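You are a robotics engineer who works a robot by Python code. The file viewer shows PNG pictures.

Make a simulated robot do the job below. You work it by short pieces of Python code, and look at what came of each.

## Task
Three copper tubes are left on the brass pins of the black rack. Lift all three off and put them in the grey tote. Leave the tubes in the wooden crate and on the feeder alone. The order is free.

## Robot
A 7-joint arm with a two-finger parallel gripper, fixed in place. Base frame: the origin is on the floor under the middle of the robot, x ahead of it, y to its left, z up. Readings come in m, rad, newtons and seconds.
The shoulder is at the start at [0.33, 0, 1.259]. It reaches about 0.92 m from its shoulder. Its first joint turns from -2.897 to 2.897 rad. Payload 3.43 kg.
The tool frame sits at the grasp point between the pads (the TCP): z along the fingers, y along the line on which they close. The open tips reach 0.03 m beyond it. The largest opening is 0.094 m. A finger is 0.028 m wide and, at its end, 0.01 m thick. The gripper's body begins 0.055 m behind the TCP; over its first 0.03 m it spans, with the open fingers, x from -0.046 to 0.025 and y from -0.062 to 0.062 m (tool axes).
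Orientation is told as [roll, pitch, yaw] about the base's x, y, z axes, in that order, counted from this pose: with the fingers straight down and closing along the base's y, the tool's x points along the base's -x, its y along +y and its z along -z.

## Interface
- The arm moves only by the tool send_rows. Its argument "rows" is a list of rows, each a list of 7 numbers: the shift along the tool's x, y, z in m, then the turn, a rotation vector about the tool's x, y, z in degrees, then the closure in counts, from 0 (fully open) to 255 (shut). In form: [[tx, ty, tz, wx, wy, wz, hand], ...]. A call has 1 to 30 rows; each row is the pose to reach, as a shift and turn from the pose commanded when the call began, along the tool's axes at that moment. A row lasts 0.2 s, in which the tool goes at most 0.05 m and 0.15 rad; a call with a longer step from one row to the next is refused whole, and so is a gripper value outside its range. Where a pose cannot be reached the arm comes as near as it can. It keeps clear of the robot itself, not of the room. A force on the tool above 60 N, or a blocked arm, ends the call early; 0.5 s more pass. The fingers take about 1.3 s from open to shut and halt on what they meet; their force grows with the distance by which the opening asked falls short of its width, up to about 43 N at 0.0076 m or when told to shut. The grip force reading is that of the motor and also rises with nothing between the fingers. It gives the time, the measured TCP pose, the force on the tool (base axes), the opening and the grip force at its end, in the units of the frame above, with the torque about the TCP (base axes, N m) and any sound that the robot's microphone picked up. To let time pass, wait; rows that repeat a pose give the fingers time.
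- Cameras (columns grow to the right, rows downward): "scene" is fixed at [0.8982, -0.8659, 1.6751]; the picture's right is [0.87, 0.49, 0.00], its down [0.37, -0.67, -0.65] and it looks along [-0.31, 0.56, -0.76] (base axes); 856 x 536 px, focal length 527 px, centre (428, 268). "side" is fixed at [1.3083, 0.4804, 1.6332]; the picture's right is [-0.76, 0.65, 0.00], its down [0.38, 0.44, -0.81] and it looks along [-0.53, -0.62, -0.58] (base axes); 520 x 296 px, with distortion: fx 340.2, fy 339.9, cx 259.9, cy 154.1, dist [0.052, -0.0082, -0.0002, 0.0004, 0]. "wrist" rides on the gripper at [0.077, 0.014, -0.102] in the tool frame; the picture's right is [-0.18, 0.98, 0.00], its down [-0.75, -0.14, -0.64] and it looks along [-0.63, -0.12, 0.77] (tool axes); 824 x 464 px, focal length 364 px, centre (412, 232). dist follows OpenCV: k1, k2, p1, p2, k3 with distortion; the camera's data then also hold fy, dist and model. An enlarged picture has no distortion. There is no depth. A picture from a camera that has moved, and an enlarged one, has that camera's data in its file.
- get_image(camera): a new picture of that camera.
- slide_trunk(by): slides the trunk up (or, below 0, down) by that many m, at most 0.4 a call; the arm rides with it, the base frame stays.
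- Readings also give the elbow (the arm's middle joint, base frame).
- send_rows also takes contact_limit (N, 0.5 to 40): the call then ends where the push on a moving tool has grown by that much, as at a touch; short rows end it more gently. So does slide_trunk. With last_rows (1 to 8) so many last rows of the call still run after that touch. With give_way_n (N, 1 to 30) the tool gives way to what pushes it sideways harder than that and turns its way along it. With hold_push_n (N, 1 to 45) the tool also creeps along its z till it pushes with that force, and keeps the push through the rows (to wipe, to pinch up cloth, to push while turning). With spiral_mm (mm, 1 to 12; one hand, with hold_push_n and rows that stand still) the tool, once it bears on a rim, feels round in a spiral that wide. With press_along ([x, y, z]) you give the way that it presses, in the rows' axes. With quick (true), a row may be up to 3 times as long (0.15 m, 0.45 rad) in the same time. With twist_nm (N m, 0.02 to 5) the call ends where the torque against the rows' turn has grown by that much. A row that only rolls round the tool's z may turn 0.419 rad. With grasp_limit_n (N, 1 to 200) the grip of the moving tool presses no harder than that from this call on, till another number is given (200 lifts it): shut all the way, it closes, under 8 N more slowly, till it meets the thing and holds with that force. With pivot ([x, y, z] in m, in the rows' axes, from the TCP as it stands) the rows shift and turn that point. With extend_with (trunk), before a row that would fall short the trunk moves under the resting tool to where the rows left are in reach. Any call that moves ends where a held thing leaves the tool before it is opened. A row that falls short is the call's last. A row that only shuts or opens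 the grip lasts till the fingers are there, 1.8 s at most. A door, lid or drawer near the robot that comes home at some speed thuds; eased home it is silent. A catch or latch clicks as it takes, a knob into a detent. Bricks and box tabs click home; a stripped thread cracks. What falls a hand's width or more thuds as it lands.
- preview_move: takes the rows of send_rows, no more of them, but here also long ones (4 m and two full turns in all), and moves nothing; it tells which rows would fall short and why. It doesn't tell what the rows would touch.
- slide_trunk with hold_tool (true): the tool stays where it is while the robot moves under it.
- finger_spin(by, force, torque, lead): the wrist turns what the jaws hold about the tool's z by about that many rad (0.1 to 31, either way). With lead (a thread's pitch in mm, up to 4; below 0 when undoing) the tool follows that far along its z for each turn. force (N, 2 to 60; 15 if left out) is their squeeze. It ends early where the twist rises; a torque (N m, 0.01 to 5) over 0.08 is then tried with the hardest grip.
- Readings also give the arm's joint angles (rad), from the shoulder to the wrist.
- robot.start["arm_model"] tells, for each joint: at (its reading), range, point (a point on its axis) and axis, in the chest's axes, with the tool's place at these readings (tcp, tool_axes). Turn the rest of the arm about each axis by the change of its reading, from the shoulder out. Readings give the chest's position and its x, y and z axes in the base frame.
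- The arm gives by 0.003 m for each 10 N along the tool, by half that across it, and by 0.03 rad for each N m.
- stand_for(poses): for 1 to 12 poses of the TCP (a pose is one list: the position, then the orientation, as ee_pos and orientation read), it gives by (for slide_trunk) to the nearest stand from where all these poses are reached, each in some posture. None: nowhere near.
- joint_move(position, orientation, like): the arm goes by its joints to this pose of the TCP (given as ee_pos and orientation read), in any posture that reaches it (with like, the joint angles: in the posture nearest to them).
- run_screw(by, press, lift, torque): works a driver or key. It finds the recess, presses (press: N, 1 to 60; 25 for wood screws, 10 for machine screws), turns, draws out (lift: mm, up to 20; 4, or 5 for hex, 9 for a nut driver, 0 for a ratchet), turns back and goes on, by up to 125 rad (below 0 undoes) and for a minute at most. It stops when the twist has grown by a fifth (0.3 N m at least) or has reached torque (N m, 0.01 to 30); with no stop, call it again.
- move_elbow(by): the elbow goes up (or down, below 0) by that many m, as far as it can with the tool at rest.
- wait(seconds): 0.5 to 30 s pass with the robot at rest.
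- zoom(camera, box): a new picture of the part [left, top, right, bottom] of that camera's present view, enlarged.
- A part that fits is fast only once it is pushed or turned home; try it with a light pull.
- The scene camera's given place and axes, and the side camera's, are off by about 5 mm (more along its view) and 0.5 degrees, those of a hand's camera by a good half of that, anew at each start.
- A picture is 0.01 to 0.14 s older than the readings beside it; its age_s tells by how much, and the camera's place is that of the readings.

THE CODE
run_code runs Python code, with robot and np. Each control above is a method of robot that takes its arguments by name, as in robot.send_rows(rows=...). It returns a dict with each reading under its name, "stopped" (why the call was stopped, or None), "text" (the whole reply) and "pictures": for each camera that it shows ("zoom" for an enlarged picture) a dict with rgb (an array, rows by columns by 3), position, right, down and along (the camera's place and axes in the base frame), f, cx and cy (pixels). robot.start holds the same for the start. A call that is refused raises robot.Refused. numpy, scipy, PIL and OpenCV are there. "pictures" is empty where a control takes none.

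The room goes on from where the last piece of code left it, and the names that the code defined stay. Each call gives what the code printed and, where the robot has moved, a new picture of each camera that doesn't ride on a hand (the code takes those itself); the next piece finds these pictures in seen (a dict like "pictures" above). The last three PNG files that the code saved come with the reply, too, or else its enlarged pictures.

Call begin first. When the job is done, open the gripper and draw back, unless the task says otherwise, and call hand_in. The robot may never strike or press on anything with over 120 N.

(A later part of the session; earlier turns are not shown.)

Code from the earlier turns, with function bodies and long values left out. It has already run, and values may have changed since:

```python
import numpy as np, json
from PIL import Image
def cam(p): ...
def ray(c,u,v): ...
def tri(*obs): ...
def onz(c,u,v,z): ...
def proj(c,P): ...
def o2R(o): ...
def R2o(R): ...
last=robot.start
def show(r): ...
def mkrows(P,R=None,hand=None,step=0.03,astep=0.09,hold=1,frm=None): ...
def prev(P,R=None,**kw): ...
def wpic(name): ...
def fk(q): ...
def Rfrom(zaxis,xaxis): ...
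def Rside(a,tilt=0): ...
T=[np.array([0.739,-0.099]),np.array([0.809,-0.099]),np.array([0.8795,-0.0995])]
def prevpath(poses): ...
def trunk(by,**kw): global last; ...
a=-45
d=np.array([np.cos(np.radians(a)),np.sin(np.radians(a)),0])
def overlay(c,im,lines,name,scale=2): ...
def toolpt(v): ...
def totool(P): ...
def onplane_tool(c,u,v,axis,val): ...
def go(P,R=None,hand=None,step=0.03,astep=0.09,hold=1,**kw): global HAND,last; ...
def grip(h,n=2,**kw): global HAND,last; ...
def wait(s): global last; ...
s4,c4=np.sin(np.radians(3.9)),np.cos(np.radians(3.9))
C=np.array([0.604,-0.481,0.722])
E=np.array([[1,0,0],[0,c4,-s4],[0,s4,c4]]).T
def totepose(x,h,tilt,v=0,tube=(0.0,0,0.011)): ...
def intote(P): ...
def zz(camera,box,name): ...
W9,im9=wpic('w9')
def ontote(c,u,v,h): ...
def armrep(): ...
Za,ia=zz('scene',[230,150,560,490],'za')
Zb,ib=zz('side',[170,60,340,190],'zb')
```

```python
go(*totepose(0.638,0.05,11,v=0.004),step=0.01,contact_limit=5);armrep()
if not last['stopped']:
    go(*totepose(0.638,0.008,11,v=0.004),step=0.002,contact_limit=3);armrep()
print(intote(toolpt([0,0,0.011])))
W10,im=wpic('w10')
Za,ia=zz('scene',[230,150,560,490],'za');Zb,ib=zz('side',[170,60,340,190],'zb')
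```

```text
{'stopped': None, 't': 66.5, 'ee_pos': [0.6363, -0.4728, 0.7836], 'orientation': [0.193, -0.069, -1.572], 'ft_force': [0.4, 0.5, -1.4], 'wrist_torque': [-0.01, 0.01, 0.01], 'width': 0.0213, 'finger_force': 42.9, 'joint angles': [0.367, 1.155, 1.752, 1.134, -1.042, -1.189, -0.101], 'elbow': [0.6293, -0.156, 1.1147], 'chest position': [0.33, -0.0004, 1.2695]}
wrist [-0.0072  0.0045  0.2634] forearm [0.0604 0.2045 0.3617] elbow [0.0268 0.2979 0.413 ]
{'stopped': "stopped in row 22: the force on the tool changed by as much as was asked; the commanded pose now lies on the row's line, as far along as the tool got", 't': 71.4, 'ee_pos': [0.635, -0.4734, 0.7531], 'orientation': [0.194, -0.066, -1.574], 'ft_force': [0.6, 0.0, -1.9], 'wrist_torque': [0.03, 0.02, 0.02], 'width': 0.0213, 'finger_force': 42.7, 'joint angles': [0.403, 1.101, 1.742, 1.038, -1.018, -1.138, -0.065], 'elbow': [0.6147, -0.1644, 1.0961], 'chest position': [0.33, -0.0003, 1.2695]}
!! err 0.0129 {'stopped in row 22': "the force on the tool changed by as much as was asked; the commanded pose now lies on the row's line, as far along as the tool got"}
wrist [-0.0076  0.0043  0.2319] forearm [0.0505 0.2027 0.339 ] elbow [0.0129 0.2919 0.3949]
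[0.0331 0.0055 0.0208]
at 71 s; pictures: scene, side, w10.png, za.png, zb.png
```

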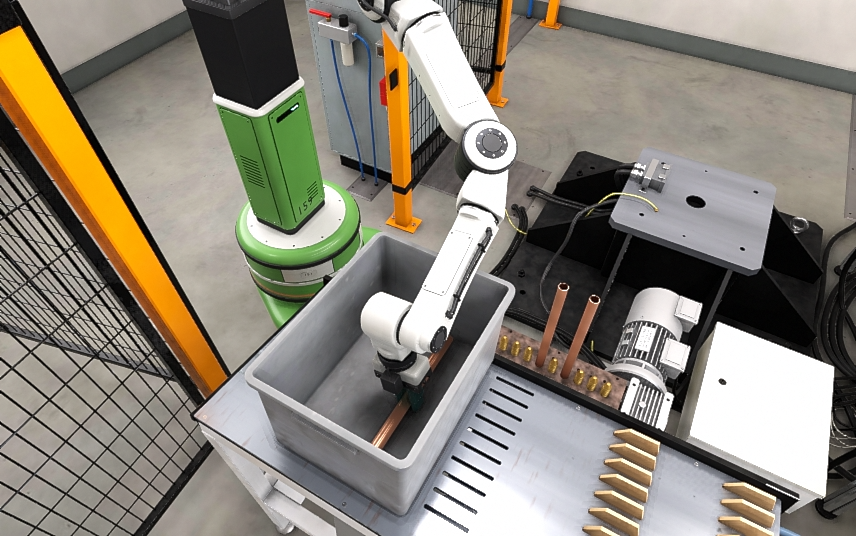

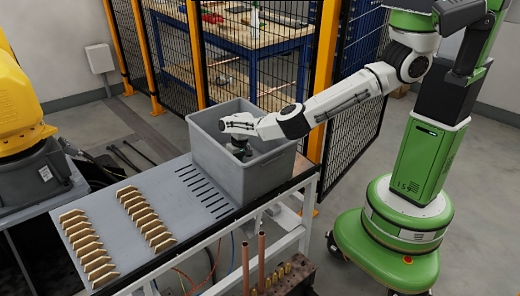

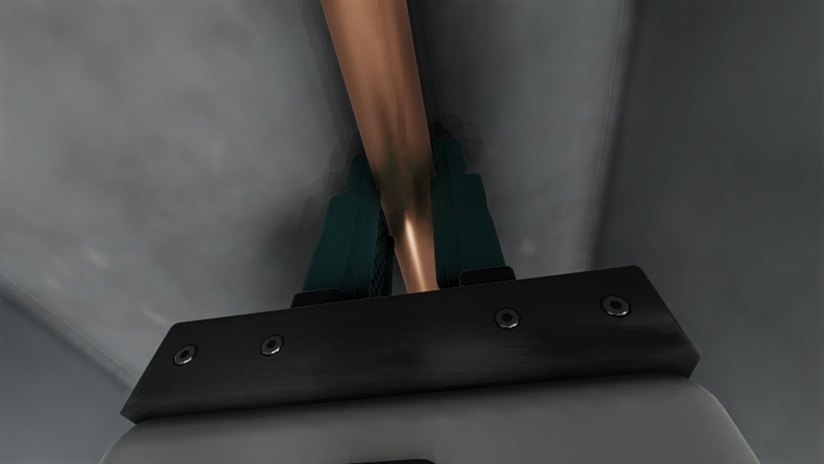

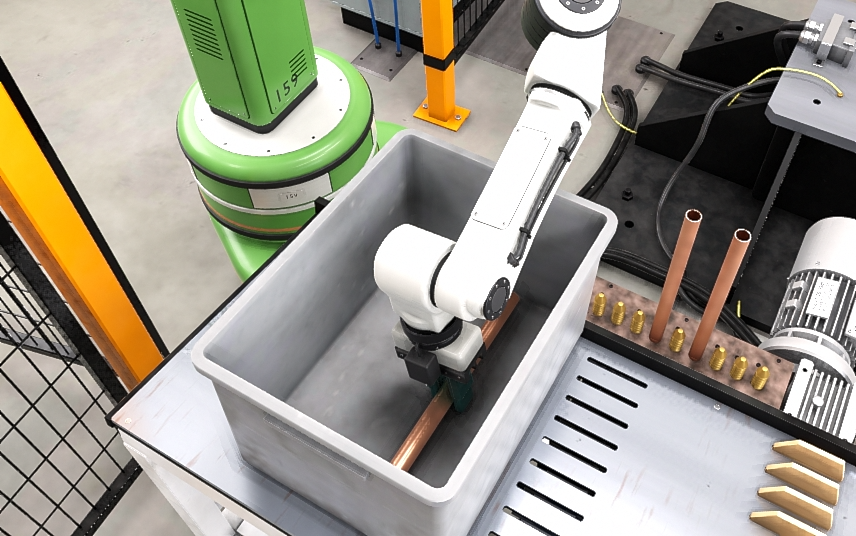

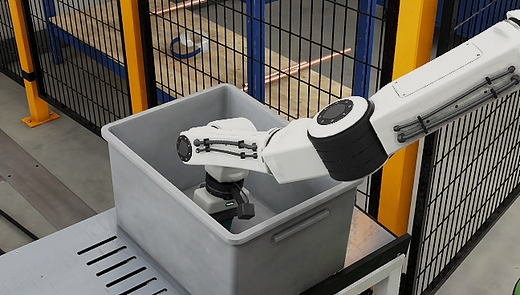

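```python
go(np.array(last['ee_pos'])+0.002*E[:,2],step=0.002)
grip(170,6)
wait(1.0)
W11,im=wpic('w11')
go(np.array(last['ee_pos'])+0.05*E[:,2],step=0.006)
W12,im=wpic('w12')
go(*totepose(0.625,0.33,8,v=0.004),step=0.025)
Za,ia=zz('scene',[230,190,540,490],'za')
```

```text
{'stopped': None, 't': 72.5, 'ee_pos': [0.6358, -0.4745, 0.7543], 'orientation': [0.189, -0.06, -1.572], 'ft_force': [-0.8, -0.4, -1.8], 'wrist_torque': [0.01, 0.0, 0.0], 'width': 0.0213, 'finger_force': 43.5, 'joint angles': [0.403, 1.103, 1.738, 1.038, -1.025, -1.147, -0.058], 'elbow': [0.6174, -0.1653, 1.0966], 'chest position': [0.33, -0.0004, 1.2695]}
{'stopped': None, 't': 74.2, 'ee_pos': [0.6359, -0.4746, 0.7543], 'orientation': [0.189, -0.06, -1.572], 'ft_force': [-0.3, 0.1, 0.0], 'wrist_torque': [0.05, -0.01, 0.01], 'width': 0.0316, 'finger_force': 0.0, 'joint angles': [0.405, 1.103, 1.738, 1.037, -1.025, -1.148, -0.058], 'elbow': [0.6174, -0.1653, 1.0966], 'chest position': [0.3299, -0.0003, 1.2695]}
{'mean force': [-0.06, -0.16, -0.21]}
{'stopped': None, 't': 75.2, 'ee_pos': [0.636, -0.4746, 0.7543], 'orientation': [0.189, -0.06, -1.572], 'ft_force': [0.8, 0.0, 0.4], 'wrist_torque': [0.0, -0.02, -0.03], 'width': 0.0316, 'finger_force': 0.0, 'joint angles': [0.403, 1.103, 1.738, 1.037, -1.025, -1.148, -0.058], 'elbow': [0.6174, -0.1653, 1.0966], 'chest position': [0.3299, -0.0003, 1.2695]}
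{'stopped': None, 't': 77.8, 'ee_pos': [0.6352, -0.4703, 0.8033], 'orientation': [0.189, -0.06, -1.572], 'ft_force': [-0.6, 0.2, 0.3], 'wrist_torque': [0.0, -0.01, 0.01], 'width': 0.0316, 'finger_force': 0.0, 'joint angles': [0.346, 1.166, 1.717, 1.185, -1.037, -1.248, -0.101], 'elbow': [0.634, -0.1477, 1.1175], 'chest position': [0.33, -0.0003, 1.2695]}
{'stopped': None, 't': 80.9, 'ee_pos': [0.6228, -0.4535, 1.0625], 'orientation': [0.149, -0.075, -1.569], 'ft_force': [-0.2, 0.5, -0.6], 'wrist_torque': [-0.01, 0.02, -0.01], 'width': 0.0316, 'finger_force': 0.1, 'joint angles': [0.23, 1.522, 1.494, 1.539, -1.36, -1.602, -0.194], 'elbow': [0.6817, -0.1205, 1.2553], 'chest position': [0.33, -0.0011, 1.2683]}
at 81 s; pictures: scene, side, w11.png, w12.png, za.png
```

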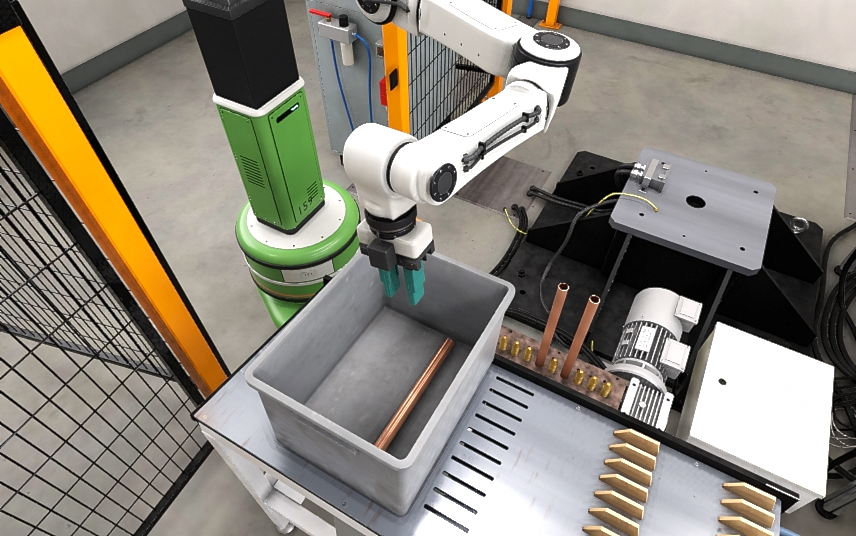

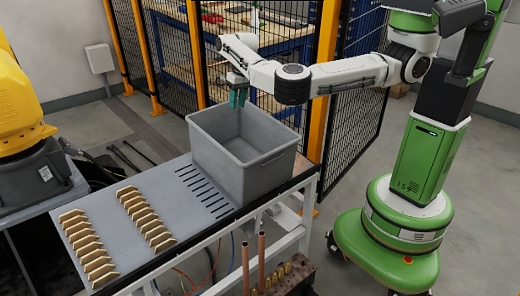

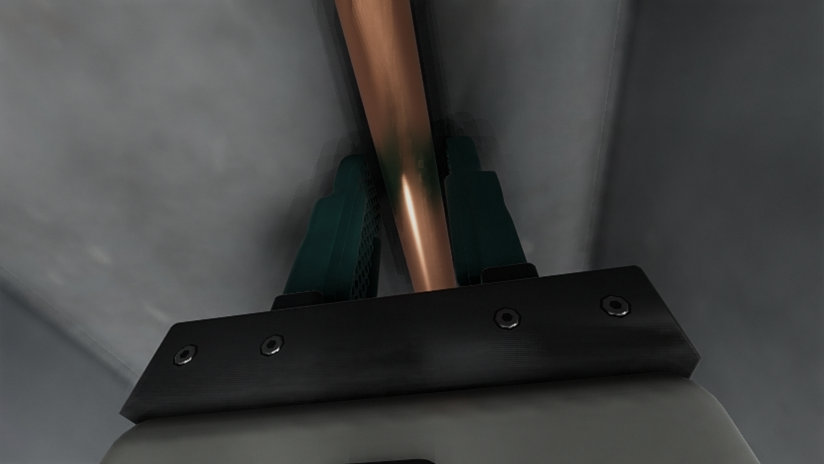

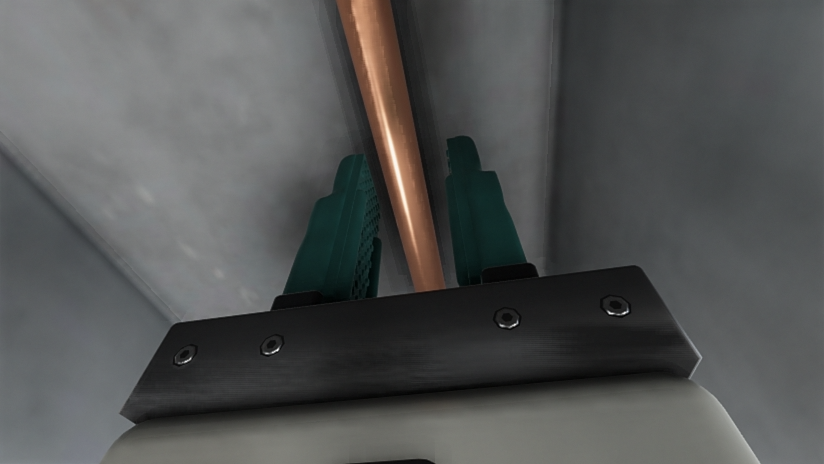

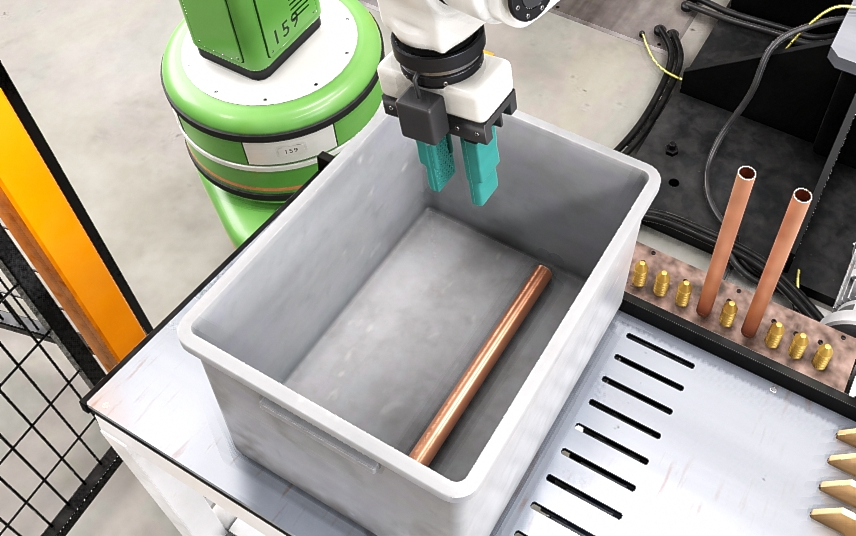

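```python
print(ontote(Za,544,271,0.011),ontote(Za,421,458,0.011))
go([0.67,-0.15,1.12],Rside(-75,88),hand=70)
go([0.70,-0.08,1.13],Rside(-55,45),astep=0.07)
P2=np.array([*T[1],0.602])
S=P2-0.09*d
go([S[0],S[1],1.09],Rside(a),astep=0.07)
```

```text
[0.0412 0.1632 0.011 ] [ 0.0403 -0.1049  0.011 ]
{'stopped': None, 't': 84.1, 'ee_pos': [0.6706, -0.1494, 1.1215], 'orientation': [-0.002, -0.032, -1.311], 'ft_force': [-0.4, 0.1, 0.3], 'wrist_torque': [-0.01, -0.02, 0.01], 'width': 0.0684, 'finger_force': 0.1, 'joint angles': [-0.611, 1.517, 1.417, 2.056, -1.592, -1.7, -0.133], 'elbow': [0.654, 0.1808, 1.2727], 'chest position': [0.3302, -0.0015, 1.2881]}
{'stopped': None, 't': 87.6, 'ee_pos': [0.7002, -0.0803, 1.1295], 'orientation': [0.0, -0.781, -0.952], 'ft_force': [0.9, 0.6, 0.9], 'wrist_torque': [-0.01, 0.02, 0.0], 'width': 0.0684, 'finger_force': 0.1, 'joint angles': [-1.21, 1.114, 1.318, 2.328, -1.335, -1.276, -0.056], 'elbow': [0.4818, 0.3002, 1.1315], 'chest position': [0.3302, 0.0006, 1.2851]}
{'stopped': None, 't': 91.3, 'ee_pos': [0.7463, -0.0351, 1.0887], 'orientation': [-2.279, -1.566, 1.488], 'ft_force': [-0.6, 0.1, -0.8], 'wrist_torque': [0.0, 0.02, 0.0], 'width': 0.0684, 'finger_force': 0.0, 'joint angles': [-1.923, 0.499, 1.873, 2.112, -1.649, -0.693, 1.03], 'elbow': [0.3048, 0.1716, 0.9556], 'chest position': [0.3295, 0.0004, 1.2864]}
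at 91 s; pictures: scene, side
```

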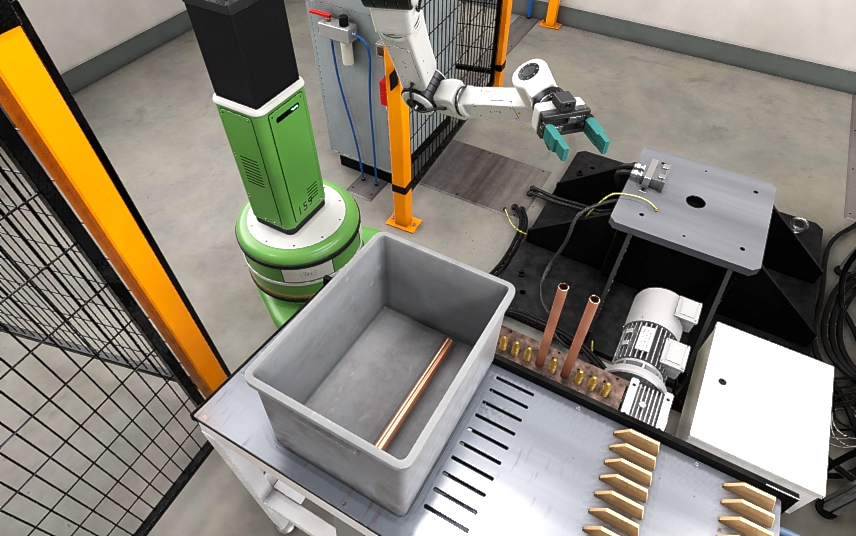

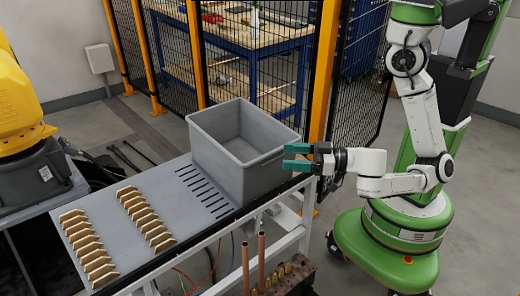

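```python
trunk(-0.395)
r=prevpath([(S,Rside(a)),(P2-0.012*d,Rside(a)),(P2-0.012*d+[0,0,0.1],Rside(a))])
if 'every row' in r['text']:
    go(S,Rside(a),step=0.02)
    go(P2-0.055*d,Rside(a),step=0.015)
    W6,im6=wpic('w6');overlay(W6,im6,[([*t,0.5],[*t,0.768]) for t in T[1:]],'w6')
```

```text
{'stopped': None, 't': 96.6, 'ee_pos': [0.7455, -0.0354, 0.6951], 'orientation': [-2.504, -1.565, 1.714], 'ft_force': [0.4, 0.4, 0.5], 'wrist_torque': [-0.03, 0.01, 0.01], 'width': 0.0684, 'finger_force': 0.0, 'joint angles': [-1.929, 0.504, 1.888, 2.108, -1.66, -0.684, 1.045], 'elbow': [0.3013, 0.1702, 0.5651], 'chest position': [0.3298, 0.0009, 0.896]}
[-0.087, 0.523]
every row is in reach
{'stopped': None, 't': 98.6, 'ee_pos': [0.7457, -0.0353, 0.6019], 'orientation': [-0.704, -1.57, -0.078], 'ft_force': [-0.3, 1.7, 0.7], 'wrist_torque': [0.0, -0.02, -0.01], 'width': 0.0684, 'finger_force': 0.1, 'joint angles': [-2.176, 0.45, 2.201, 1.918, -1.85, -0.684, 1.466], 'elbow': [0.2735, 0.1342, 0.5513], 'chest position': [0.3298, 0.0009, 0.8959]}
{'stopped': None, 't': 99.8, 'ee_pos': [0.7685, -0.0601, 0.5999], 'orientation': [-0.226, -1.569, -0.555], 'ft_force': [0.4, -0.1, 0.4], 'wrist_torque': [-0.03, 0.02, -0.02], 'width': 0.0684, 'finger_force': 0.0, 'joint angles': [-2.072, 0.379, 2.128, 1.876, -1.772, -0.668, 1.419], 'elbow': [0.2986, 0.1205, 0.5452], 'chest position': [0.3298, 0.0009, 0.8959]}
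at 100 s; pictures: scene, side, w6.png
```

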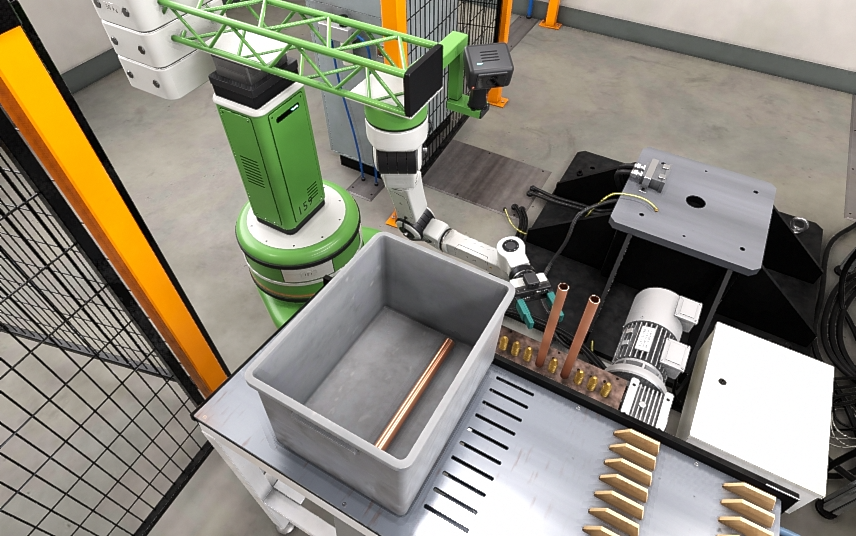

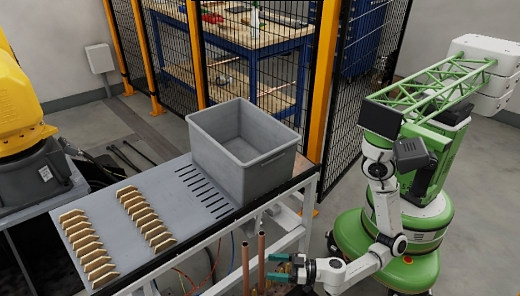

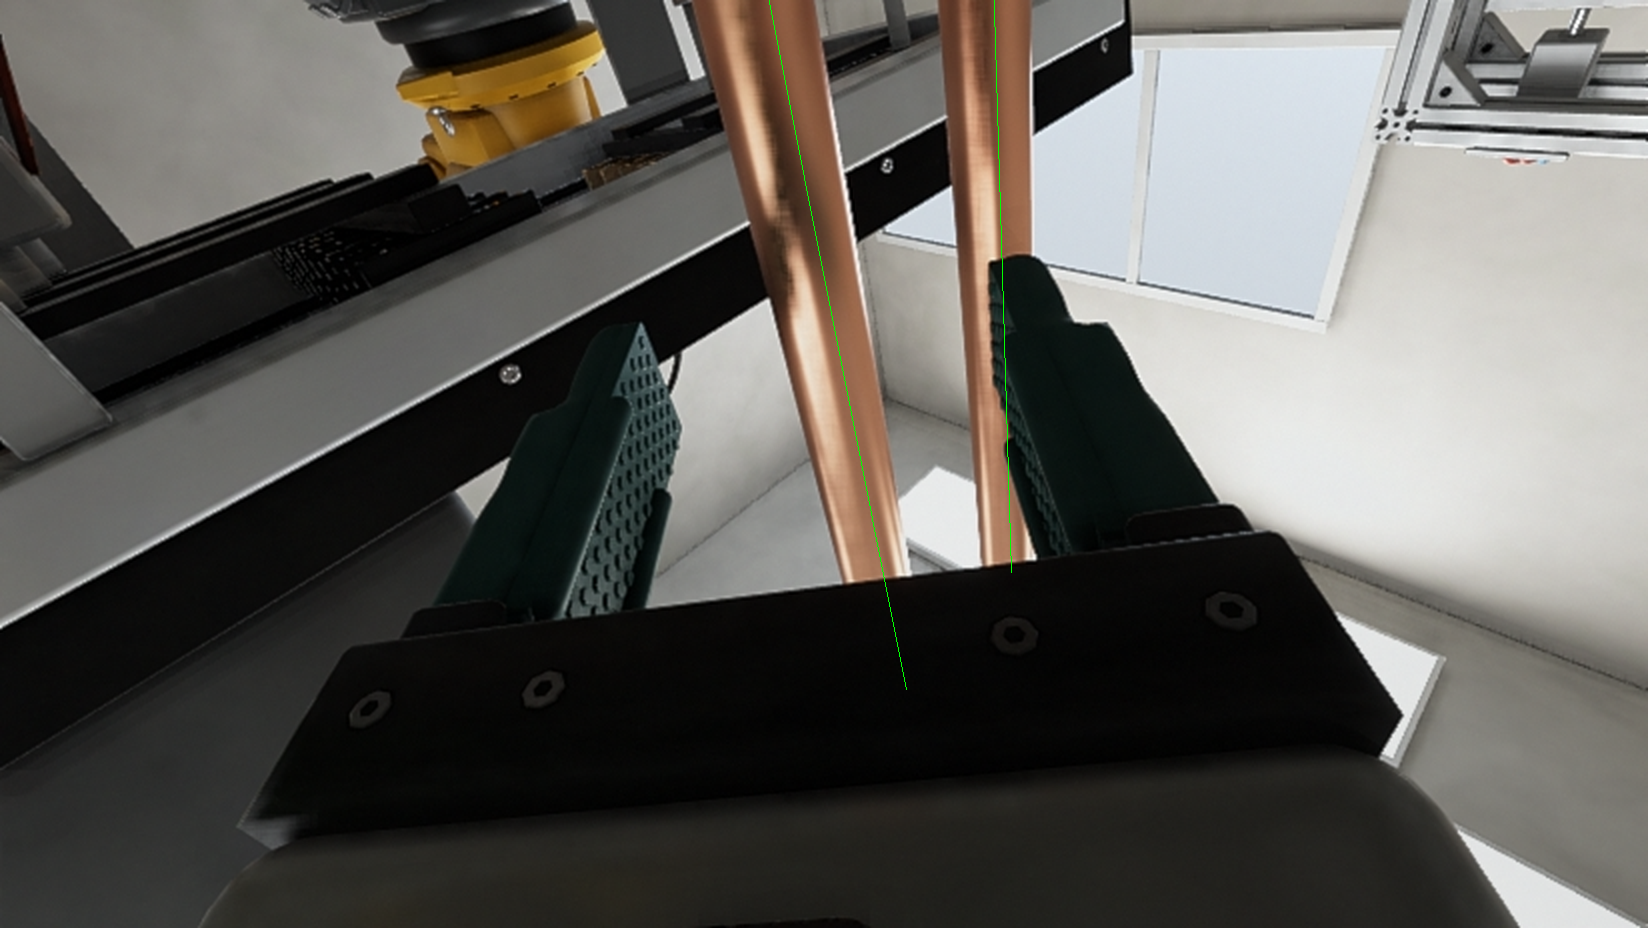

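```python
def pick(Pk,a):
    d=np.array([np.cos(np.radians(a)),np.sin(np.radians(a)),0])
    go(Pk-0.013*d+[0,0,-0.001],Rside(a),step=0.01,contact_limit=6)
    print('tube in tool',totool(Pk))
    if last['stopped']: return False
    grip(185); r=grip(255,4)
    if not 0.018<r['width']<0.024 or np.linalg.norm(r['mean force'])>8: return False
    G=np.array(last['ee_pos']);print('grasp z',G[2])
    go(G+[0,0,0.03],step=0.005,contact_limit=12)
    if last['stopped']: return False
    go(G+[0,0,0.09],step=0.006,contact_limit=12)
    wait(0.6)
    return True
print(pick(P2,a))
W8,im8=wpic('w8')
Za,ia=zz('scene',[470,230,670,410],'za');Zb,ib=zz('side',[210,190,350,296],'zb')
```

```text
{'stopped': None, 't': 101.8, 'ee_pos': [0.8005, -0.0902, 0.6014], 'orientation': [-0.518, -1.57, -0.274], 'ft_force': [-0.9, 0.6, 0.8], 'wrist_torque': [-0.01, 0.0, 0.02], 'width': 0.0684, 'finger_force': 0.0, 'joint angles': [-1.911, 0.264, 1.967, 1.81, -1.658, -0.702, 1.365], 'elbow': [0.3339, 0.0902, 0.5326], 'chest position': [0.3298, 0.0008, 0.8959]}
tube in tool [-0.00060841 -0.00013161  0.01223366]
{'stopped': None, 't': 103.0, 'ee_pos': [0.8007, -0.0899, 0.6013], 'orientation': [-0.44, -1.568, -0.35], 'ft_force': [0.3, 0.1, 0.5], 'wrist_torque': [-0.01, -0.01, 0.0], 'width': 0.0259, 'finger_force': 0.2, 'joint angles': [-1.909, 0.264, 1.965, 1.808, -1.656, -0.702, 1.365], 'elbow': [0.3339, 0.0902, 0.5326], 'chest position': [0.3298, 0.0008, 0.8959]}
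{'mean force': [-0.15, 0.18, 0.13]}
{'stopped': None, 't': 104.4, 'ee_pos': [0.8007, -0.0902, 0.601], 'orientation': [-1.185, -1.566, 0.393], 'ft_force': [-0.9, -0.7, -0.2], 'wrist_torque': [-0.07, 0.07, -0.01], 'width': 0.0213, 'finger_force': 43.5, 'joint angles': [-1.909, 0.264, 1.967, 1.808, -1.658, -0.702, 1.363], 'elbow': [0.3368, 0.0905, 0.5347], 'chest position': [0.3298, 0.0008, 0.8959]}
{'mean force': [-0.42, -0.41, -0.05]}
grasp z 0.601
{'stopped': None, 't': 106.4, 'ee_pos': [0.801, -0.0897, 0.633], 'orientation': [-1.078, -1.563, 0.287], 'ft_force': [-1.3, -1.0, -1.7], 'wrist_torque': [-0.08, 0.13, 0.0], 'width': 0.0213, 'finger_force': 42.5, 'joint angles': [-1.831, 0.243, 1.836, 1.883, -1.545, -0.754, 1.208], 'elbow': [0.3424, 0.0829, 0.5306], 'chest position': [0.3304, 0.0008, 0.8921]}
{'stopped': None, 't': 109.5, 'ee_pos': [0.8001, -0.0904, 0.6904], 'orientation': [-0.259, -1.568, -0.532], 'ft_force': [-0.4, -0.1, -1.5], 'wrist_torque': [0.02, 0.0, 0.01], 'width': 0.0213, 'finger_force': 43.0, 'joint angles': [-1.56, 0.255, 1.518, 2.005, -1.4, -0.819, 0.955], 'elbow': [0.3685, 0.0933, 0.5332], 'chest position': [0.3304, 0.0008, 0.8921]}
{'stopped': None, 't': 110.1, 'ee_pos': [0.8001, -0.0905, 0.6902], 'orientation': [-0.386, -1.567, -0.408], 'ft_force': [-0.2, 0.4, -1.8], 'wrist_torque': [-0.01, 0.05, 0.0], 'width': 0.0213, 'finger_force': 42.6, 'joint angles': [-1.562, 0.255, 1.518, 2.004, -1.4, -0.819, 0.956], 'elbow': [0.3685, 0.0933, 0.5332], 'chest position': [0.3304, 0.0008, 0.892]}
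True
at 110 s; pictures: scene, side, w8.png, za.png, zb.png
```

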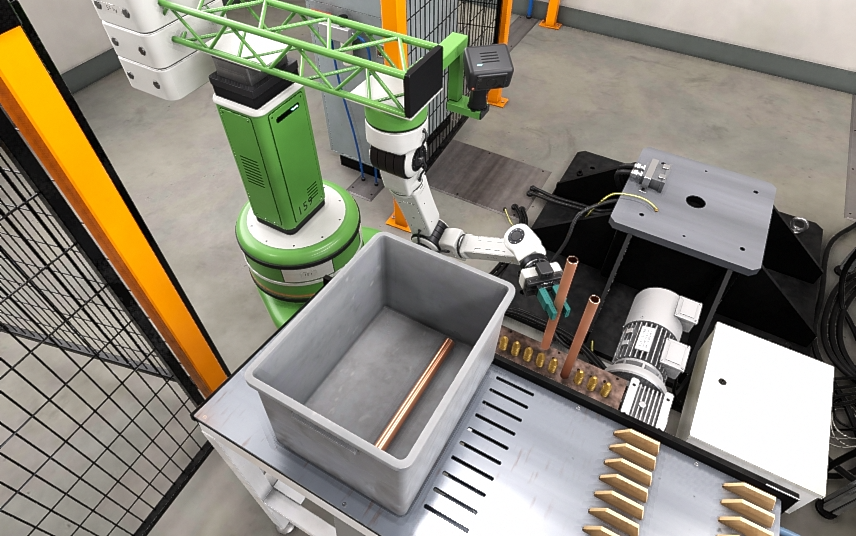

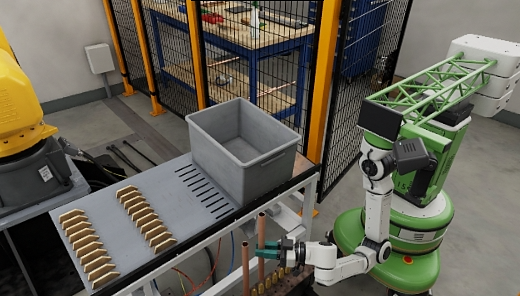

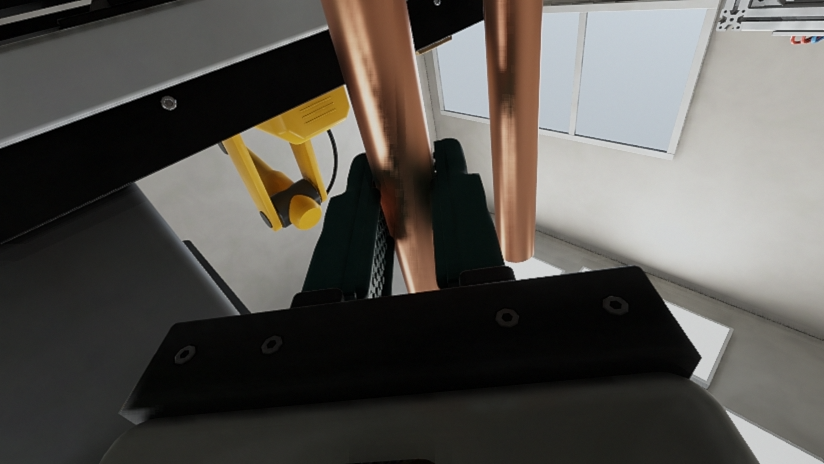

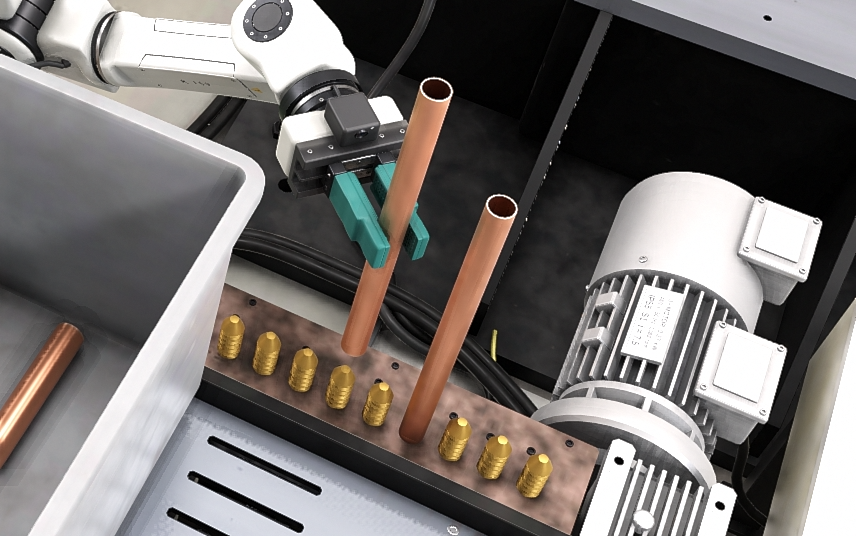

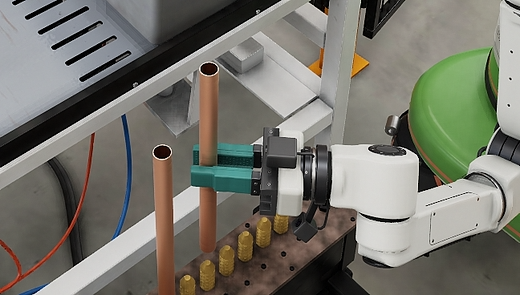

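```python
def carry(x,tilt):
    go(np.array(last['ee_pos'])-0.03*d+[0,0,0.03],Rside(a),step=0.015)
    trunk(0.38)
    for Pq,Rq in [([0.72,-0.08,1.13],Rside(-55,45)),([0.67,-0.15,1.12],Rside(-75,88)),totepose(x,0.36,tilt,v=0.004)]:
        r=go(Pq,Rq,astep=0.07)
        if r['stopped'] or np.linalg.norm(np.array(r['ee_pos'])-Pq)>0.01: return False
    go(*totepose(x,0.245,tilt,v=0.004),step=0.02);armrep()
    return True
print(carry(0.598,0))
Za,ia=zz('scene',[230,190,540,490],'za');Zb,ib=zz('side',[170,70,320,190],'zb')
for e in (-0.167,0.167):
    Pq=toolpt([e,0,0.011]);print(proj(Za,Pq),proj(Zb,Pq))
```

```text
{'stopped': None, 't': 111.3, 'ee_pos': [0.7782, -0.0693, 0.7205], 'orientation': [1.254, -1.564, -2.035], 'ft_force': [-0.3, 1.0, -2.5], 'wrist_torque': [0.02, 0.01, 0.04], 'width': 0.0213, 'finger_force': 42.7, 'joint angles': [-1.63, 0.284, 1.511, 2.11, -1.386, -0.876, 0.853], 'elbow': [0.358, 0.1054, 0.5375], 'chest position': [0.3304, 0.0008, 0.892]}
{'stopped': None, 't': 116.3, 'ee_pos': [0.7786, -0.0698, 1.1012], 'orientation': [1.204, -1.566, -1.989], 'ft_force': [-0.2, -0.1, -0.9], 'wrist_torque': [0.01, 0.02, 0.03], 'width': 0.0213, 'finger_force': 43.2, 'joint angles': [-1.616, 0.284, 1.496, 2.11, -1.382, -0.88, 0.848], 'elbow': [0.3603, 0.1081, 0.9147], 'chest position': [0.3307, -0.0007, 1.2691]}
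[-0.467, 0.143]
{'stopped': None, 't': 119.5, 'ee_pos': [0.7191, -0.0796, 1.1304], 'orientation': [0.002, -0.793, -0.955], 'ft_force': [-0.3, 0.2, -1.6], 'wrist_torque': [0.0, 0.03, -0.04], 'width': 0.0213, 'finger_force': 43.4, 'joint angles': [-1.108, 0.983, 1.145, 2.269, -1.321, -1.447, 0.014], 'elbow': [0.4996, 0.2722, 1.08], 'chest position': [0.3306, -0.0007, 1.2691]}
{'stopped': None, 't': 123.2, 'ee_pos': [0.6705, -0.1493, 1.1191], 'orientation': [-0.007, -0.035, -1.312], 'ft_force': [0.3, -0.2, -1.8], 'wrist_torque': [0.01, 0.01, 0.01], 'width': 0.0213, 'finger_force': 43.2, 'joint angles': [-0.604, 1.489, 1.381, 2.053, -1.588, -1.742, -0.129], 'elbow': [0.6545, 0.1806, 1.2535], 'chest position': [0.3287, 0.0004, 1.2789]}
{'stopped': None, 't': 126.4, 'ee_pos': [0.5965, -0.4519, 1.0913], 'orientation': [0.001, -0.064, -1.571], 'ft_force': [0.3, -0.6, -2.7], 'wrist_torque': [0.03, 0.01, 0.0], 'width': 0.0213, 'finger_force': 42.8, 'joint angles': [0.232, 1.532, 1.482, 1.524, -1.515, -1.593, -0.18], 'elbow': [0.6835, -0.1251, 1.2691], 'chest position': [0.3309, 0.001, 1.2804]}
{'stopped': None, 't': 128.6, 'ee_pos': [0.5987, -0.46, 0.9763], 'orientation': [0.002, -0.065, -1.571], 'ft_force': [-0.7, 0.6, -2.1], 'wrist_torque': [0.0, -0.03, -0.01], 'width': 0.0213, 'finger_force': 43.0, 'joint angles': [0.246, 1.375, 1.606, 1.461, -1.368, -1.449, -0.147], 'elbow': [0.6709, -0.126, 1.2061], 'chest position': [0.3293, -0.0005, 1.2815]}
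wrist [-0.0062  0.0036  0.4614] forearm [0.09   0.2139 0.489 ] elbow [0.0686 0.3216 0.5094]
True
[325.43496686 363.05472314] [192.79899081  75.42466631]
[521.67168979 113.07868864] [321.82147149 166.20882033]
at 129 s; pictures: scene, side, za.png, zb.png
```

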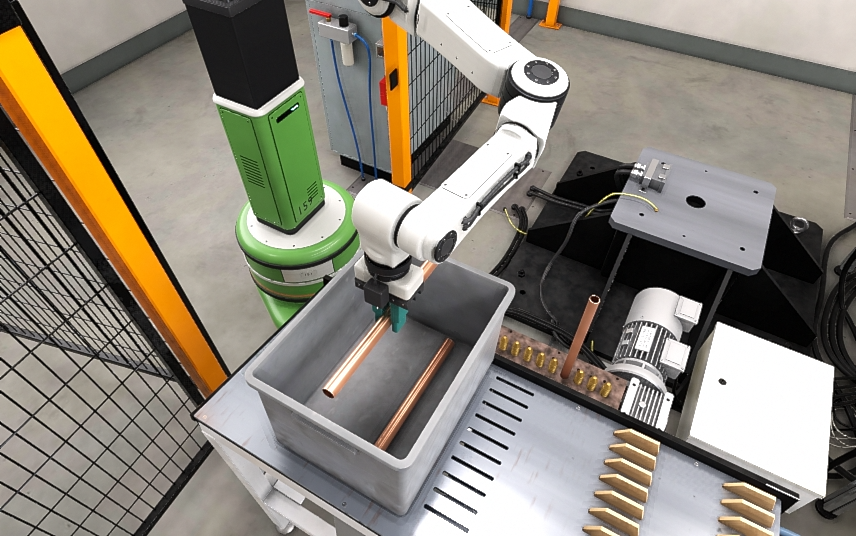

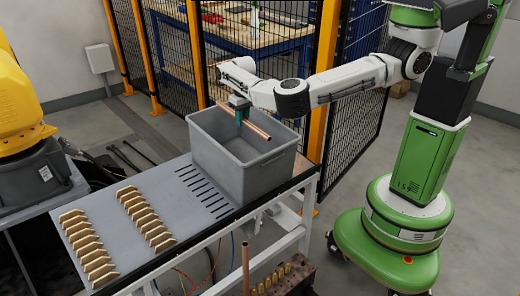

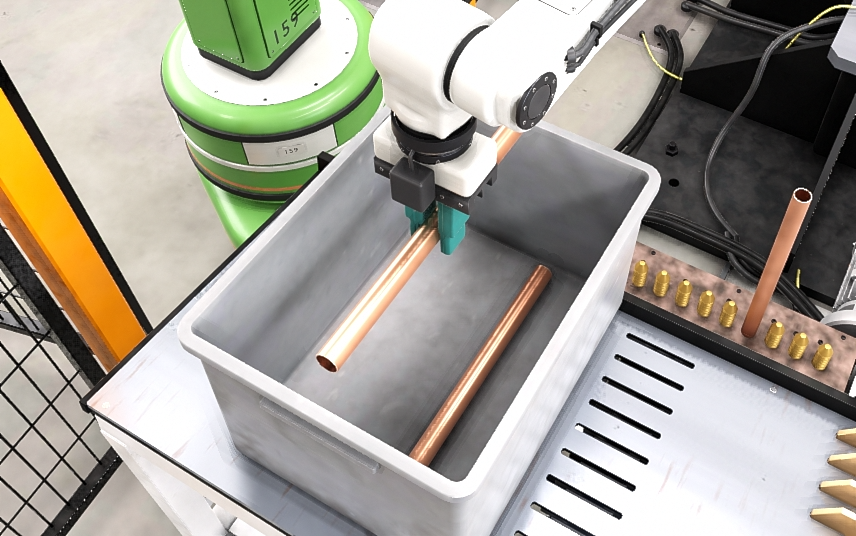

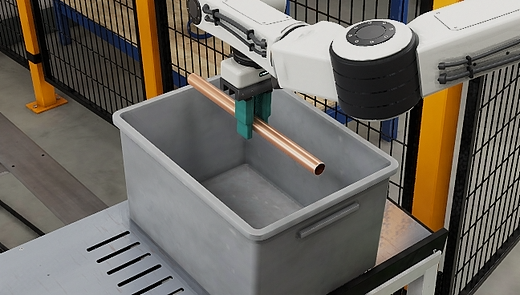

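```python
def lower(x,tilt):
    for h in (0.13,0.045):
        go(*totepose(x,h,tilt,v=0.004),step=0.01,contact_limit=5);armrep()
        if last['stopped']: return False
    go(*totepose(x,0.008,tilt,v=0.004),step=0.002,contact_limit=3);armrep()
    hh=intote(toolpt([0,0,0.011]));print('tube at',hh)
    return hh[2]<0.026
ok=lower(0.598,0);print(ok)
W10,im=wpic('w10')
Za,ia=zz('scene',[230,150,560,490],'za');Zb,ib=zz('side',[170,60,340,190],'zb')
```

```text
{'stopped': None, 't': 133.7, 'ee_pos': [0.5979, -0.468, 0.863], 'orientation': [0.002, -0.065, -1.571], 'ft_force': [-0.3, 0.1, -1.5], 'wrist_torque': [0.0, 0.01, 0.0], 'width': 0.0213, 'finger_force': 43.0, 'joint angles': [0.3, 1.229, 1.707, 1.292, -1.264, -1.288, -0.08], 'elbow': [0.6509, -0.14, 1.1519], 'chest position': [0.33, 0.0001, 1.2767]}
wrist [-0.0062  0.0037  0.3447] forearm [0.0751 0.2126 0.4078] elbow [0.0471 0.313  0.4482]
{'stopped': None, 't': 137.7, 'ee_pos': [0.5985, -0.4742, 0.7767], 'orientation': [-0.005, -0.07, -1.571], 'ft_force': [0.7, -0.6, -1.8], 'wrist_torque': [-0.03, 0.01, 0.03], 'width': 0.0213, 'finger_force': 43.0, 'joint angles': [0.374, 1.107, 1.742, 1.075, -1.229, -1.147, 0.021], 'elbow': [0.6219, -0.1543, 1.1081], 'chest position': [0.33, 0.0002, 1.2768]}
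wrist [-0.0053  0.0043  0.2586] forearm [0.0554 0.2097 0.3499] elbow [0.0185 0.2998 0.4047]
{'stopped': "stopped in row 20: the force on the tool changed by as much as was asked; the commanded pose now lies on the row's line, as far along as the tool got", 't': 142.2, 'ee_pos': [0.599, -0.4748, 0.7481], 'orientation': [0.003, -0.073, -1.573], 'ft_force': [-0.1, -0.5, -1.0], 'wrist_torque': [0.01, 0.01, -0.01], 'width': 0.0213, 'finger_force': 43.0, 'joint angles': [0.403, 1.059, 1.733, 0.993, -1.206, -1.105, 0.059], 'elbow': [0.6116, -0.1602, 1.0917], 'chest position': [0.33, 0.0002, 1.2768]}
!! err 0.0075 {'stopped in row 20': "the force on the tool changed by as much as was asked; the commanded pose now lies on the row's line, as far along as the tool got"}
wrist [-0.0063  0.0062  0.23  ] forearm [0.0463 0.2097 0.3301] elbow [0.0061 0.2957 0.3891]
tube at [-0.005   0.0044  0.0155]
True
at 142 s; pictures: scene, side, w10.png, za.png, zb.png
```

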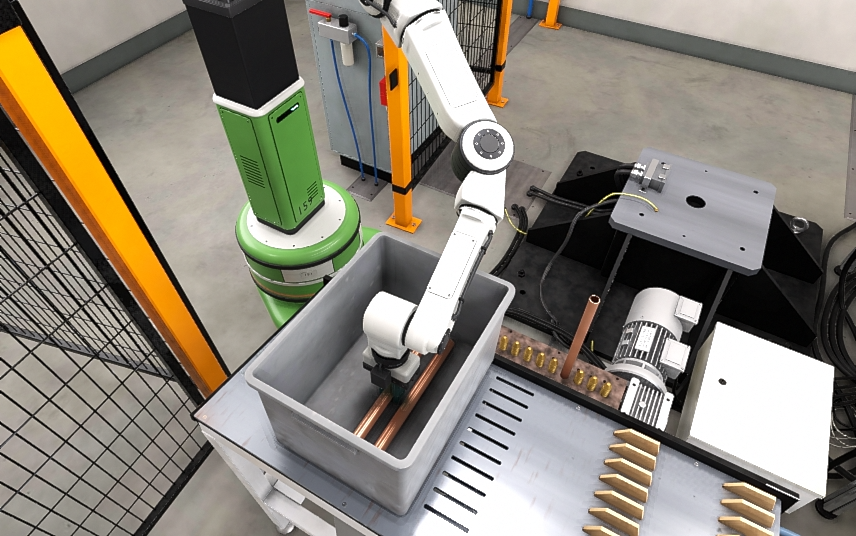

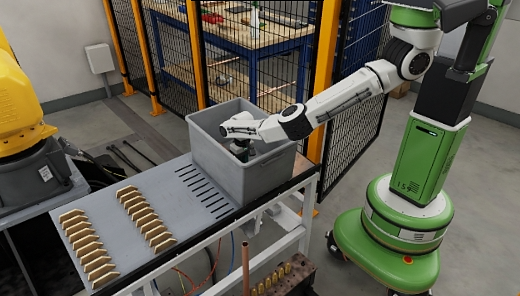

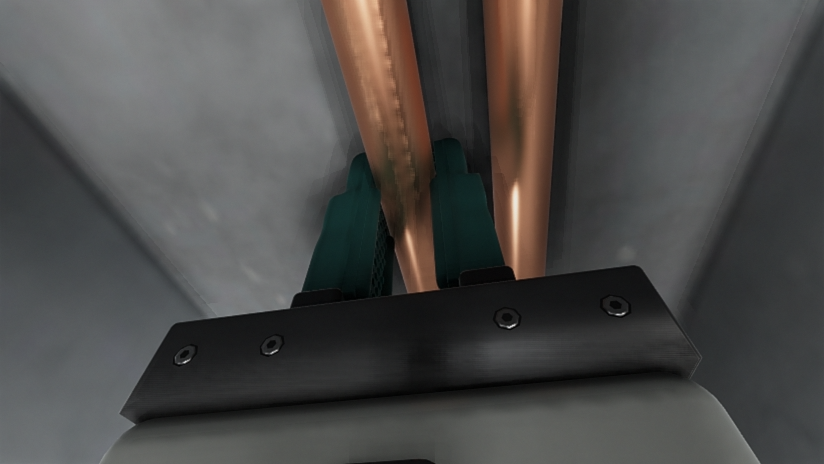

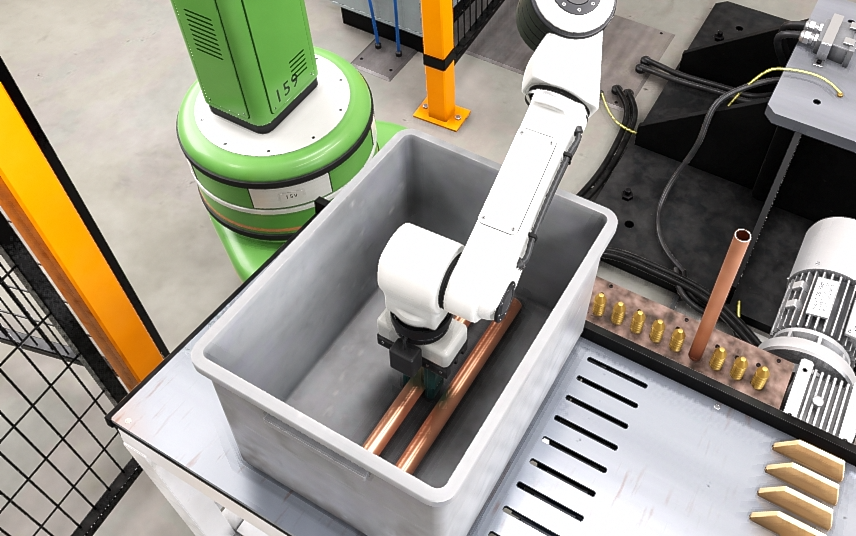

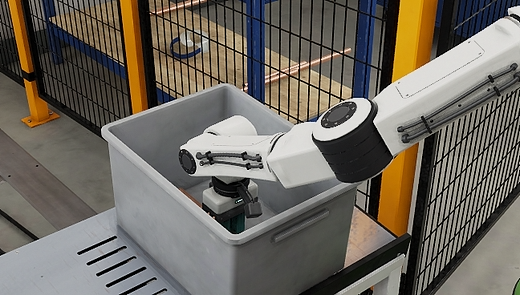

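```python
def release(x,tilt):
    go(np.array(last['ee_pos'])+0.002*E[:,2],step=0.002)
    grip(172,6); wait(1.0)
    go(np.array(last['ee_pos'])+0.05*E[:,2],step=0.006)
    go(*totepose(x,0.34,tilt,v=0.004),step=0.025)
release(0.598,0)
go([0.67,-0.15,1.12],Rside(-75,88),hand=70)
go([0.74,-0.08,1.13],Rside(-55,45),astep=0.07)
P3=np.array([*T[2],0.602])
S=P3-0.09*d
go([S[0],S[1],1.09],Rside(a),astep=0.07)
Za,ia=zz('scene',[230,190,540,490],'za')
```

```text
{'stopped': None, 't': 142.8, 'ee_pos': [0.5986, -0.4734, 0.7507], 'orientation': [0.003, -0.073, -1.571], 'ft_force': [0.1, -0.1, -1.5], 'wrist_torque': [-0.01, -0.01, 0.0], 'width': 0.0213, 'finger_force': 42.8, 'joint angles': [0.401, 1.063, 1.733, 1.0, -1.204, -1.108, 0.056], 'elbow': [0.6113, -0.1598, 1.092], 'chest position': [0.33, 0.0002, 1.2768]}
{'stopped': None, 't': 144.6, 'ee_pos': [0.5984, -0.4736, 0.7508], 'orientation': [0.003, -0.073, -1.571], 'ft_force': [0.2, 0.2, -1.4], 'wrist_torque': [0.0, 0.01, -0.02], 'width': 0.0305, 'finger_force': 0.0, 'joint angles': [0.401, 1.063, 1.731, 0.998, -1.204, -1.108, 0.056], 'elbow': [0.6113, -0.1598, 1.092], 'chest position': [0.3299, 0.0002, 1.2768]}
{'mean force': [-0.08, -0.14, -0.63]}
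{'stopped': None, 't': 145.6, 'ee_pos': [0.5984, -0.4736, 0.7508], 'orientation': [0.003, -0.073, -1.571], 'ft_force': [-0.9, 0.3, -0.6], 'wrist_torque': [0.01, 0.0, 0.06], 'width': 0.0305, 'finger_force': 0.1, 'joint angles': [0.401, 1.063, 1.731, 0.998, -1.204, -1.108, 0.056], 'elbow': [0.6113, -0.1598, 1.092], 'chest position': [0.3299, 0.0002, 1.2768]}
{'stopped': None, 't': 148.1, 'ee_pos': [0.5967, -0.4708, 0.8003], 'orientation': [0.003, -0.073, -1.571], 'ft_force': [1.0, -0.7, -0.6], 'wrist_torque': [-0.03, 0.0, -0.02], 'width': 0.0305, 'finger_force': 0.0, 'joint angles': [0.34, 1.126, 1.716, 1.155, -1.203, -1.203, -0.014], 'elbow': [0.6314, -0.1447, 1.1141], 'chest position': [0.3299, 0.0003, 1.2768]}
{'stopped': None, 't': 151.7, 'ee_pos': [0.5987, -0.4537, 1.0716], 'orientation': [0.003, -0.073, -1.571], 'ft_force': [0.4, 0.3, 0.3], 'wrist_torque': [-0.01, -0.02, -0.01], 'width': 0.0305, 'finger_force': 0.0, 'joint angles': [0.229, 1.499, 1.499, 1.522, -1.482, -1.569, -0.173], 'elbow': [0.6812, -0.1204, 1.2584], 'chest position': [0.3303, 0.0009, 1.2827]}
{'stopped': None, 't': 155.0, 'ee_pos': [0.6714, -0.1502, 1.1217], 'orientation': [-0.005, -0.03, -1.307], 'ft_force': [0.0, -0.2, 0.2], 'wrist_torque': [-0.03, 0.02, 0.01], 'width': 0.0684, 'finger_force': 0.0, 'joint angles': [-0.607, 1.51, 1.415, 2.053, -1.588, -1.709, -0.134], 'elbow': [0.6557, 0.18, 1.2722], 'chest position': [0.3306, -0.0004, 1.2887]}
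{'stopped': None, 't': 158.4, 'ee_pos': [0.7399, -0.0801, 1.1297], 'orientation': [0.006, -0.784, -0.965], 'ft_force': [0.2, 0.0, 0.5], 'wrist_torque': [0.02, 0.0, 0.01], 'width': 0.0684, 'finger_force': 0.1, 'joint angles': [-1.147, 1.117, 1.295, 2.199, -1.351, -1.26, 0.031], 'elbow': [0.5014, 0.2919, 1.1345], 'chest position': [0.3294, -0.0005, 1.2873]}
{'stopped': None, 't': 161.9, 'ee_pos': [0.8156, -0.0371, 1.0895], 'orientation': [-2.711, -1.567, 1.924], 'ft_force': [0.0, 0.5, 0.0], 'wrist_torque': [0.0, 0.01, 0.01], 'width': 0.0684, 'finger_force': 0.0, 'joint angles': [-1.529, 0.445, 1.508, 1.92, -1.628, -0.716, 1.038], 'elbow': [0.3741, 0.1614, 0.9556], 'chest position': [0.33, 0.0007, 1.289]}
at 162 s; pictures: scene, side, za.png
```

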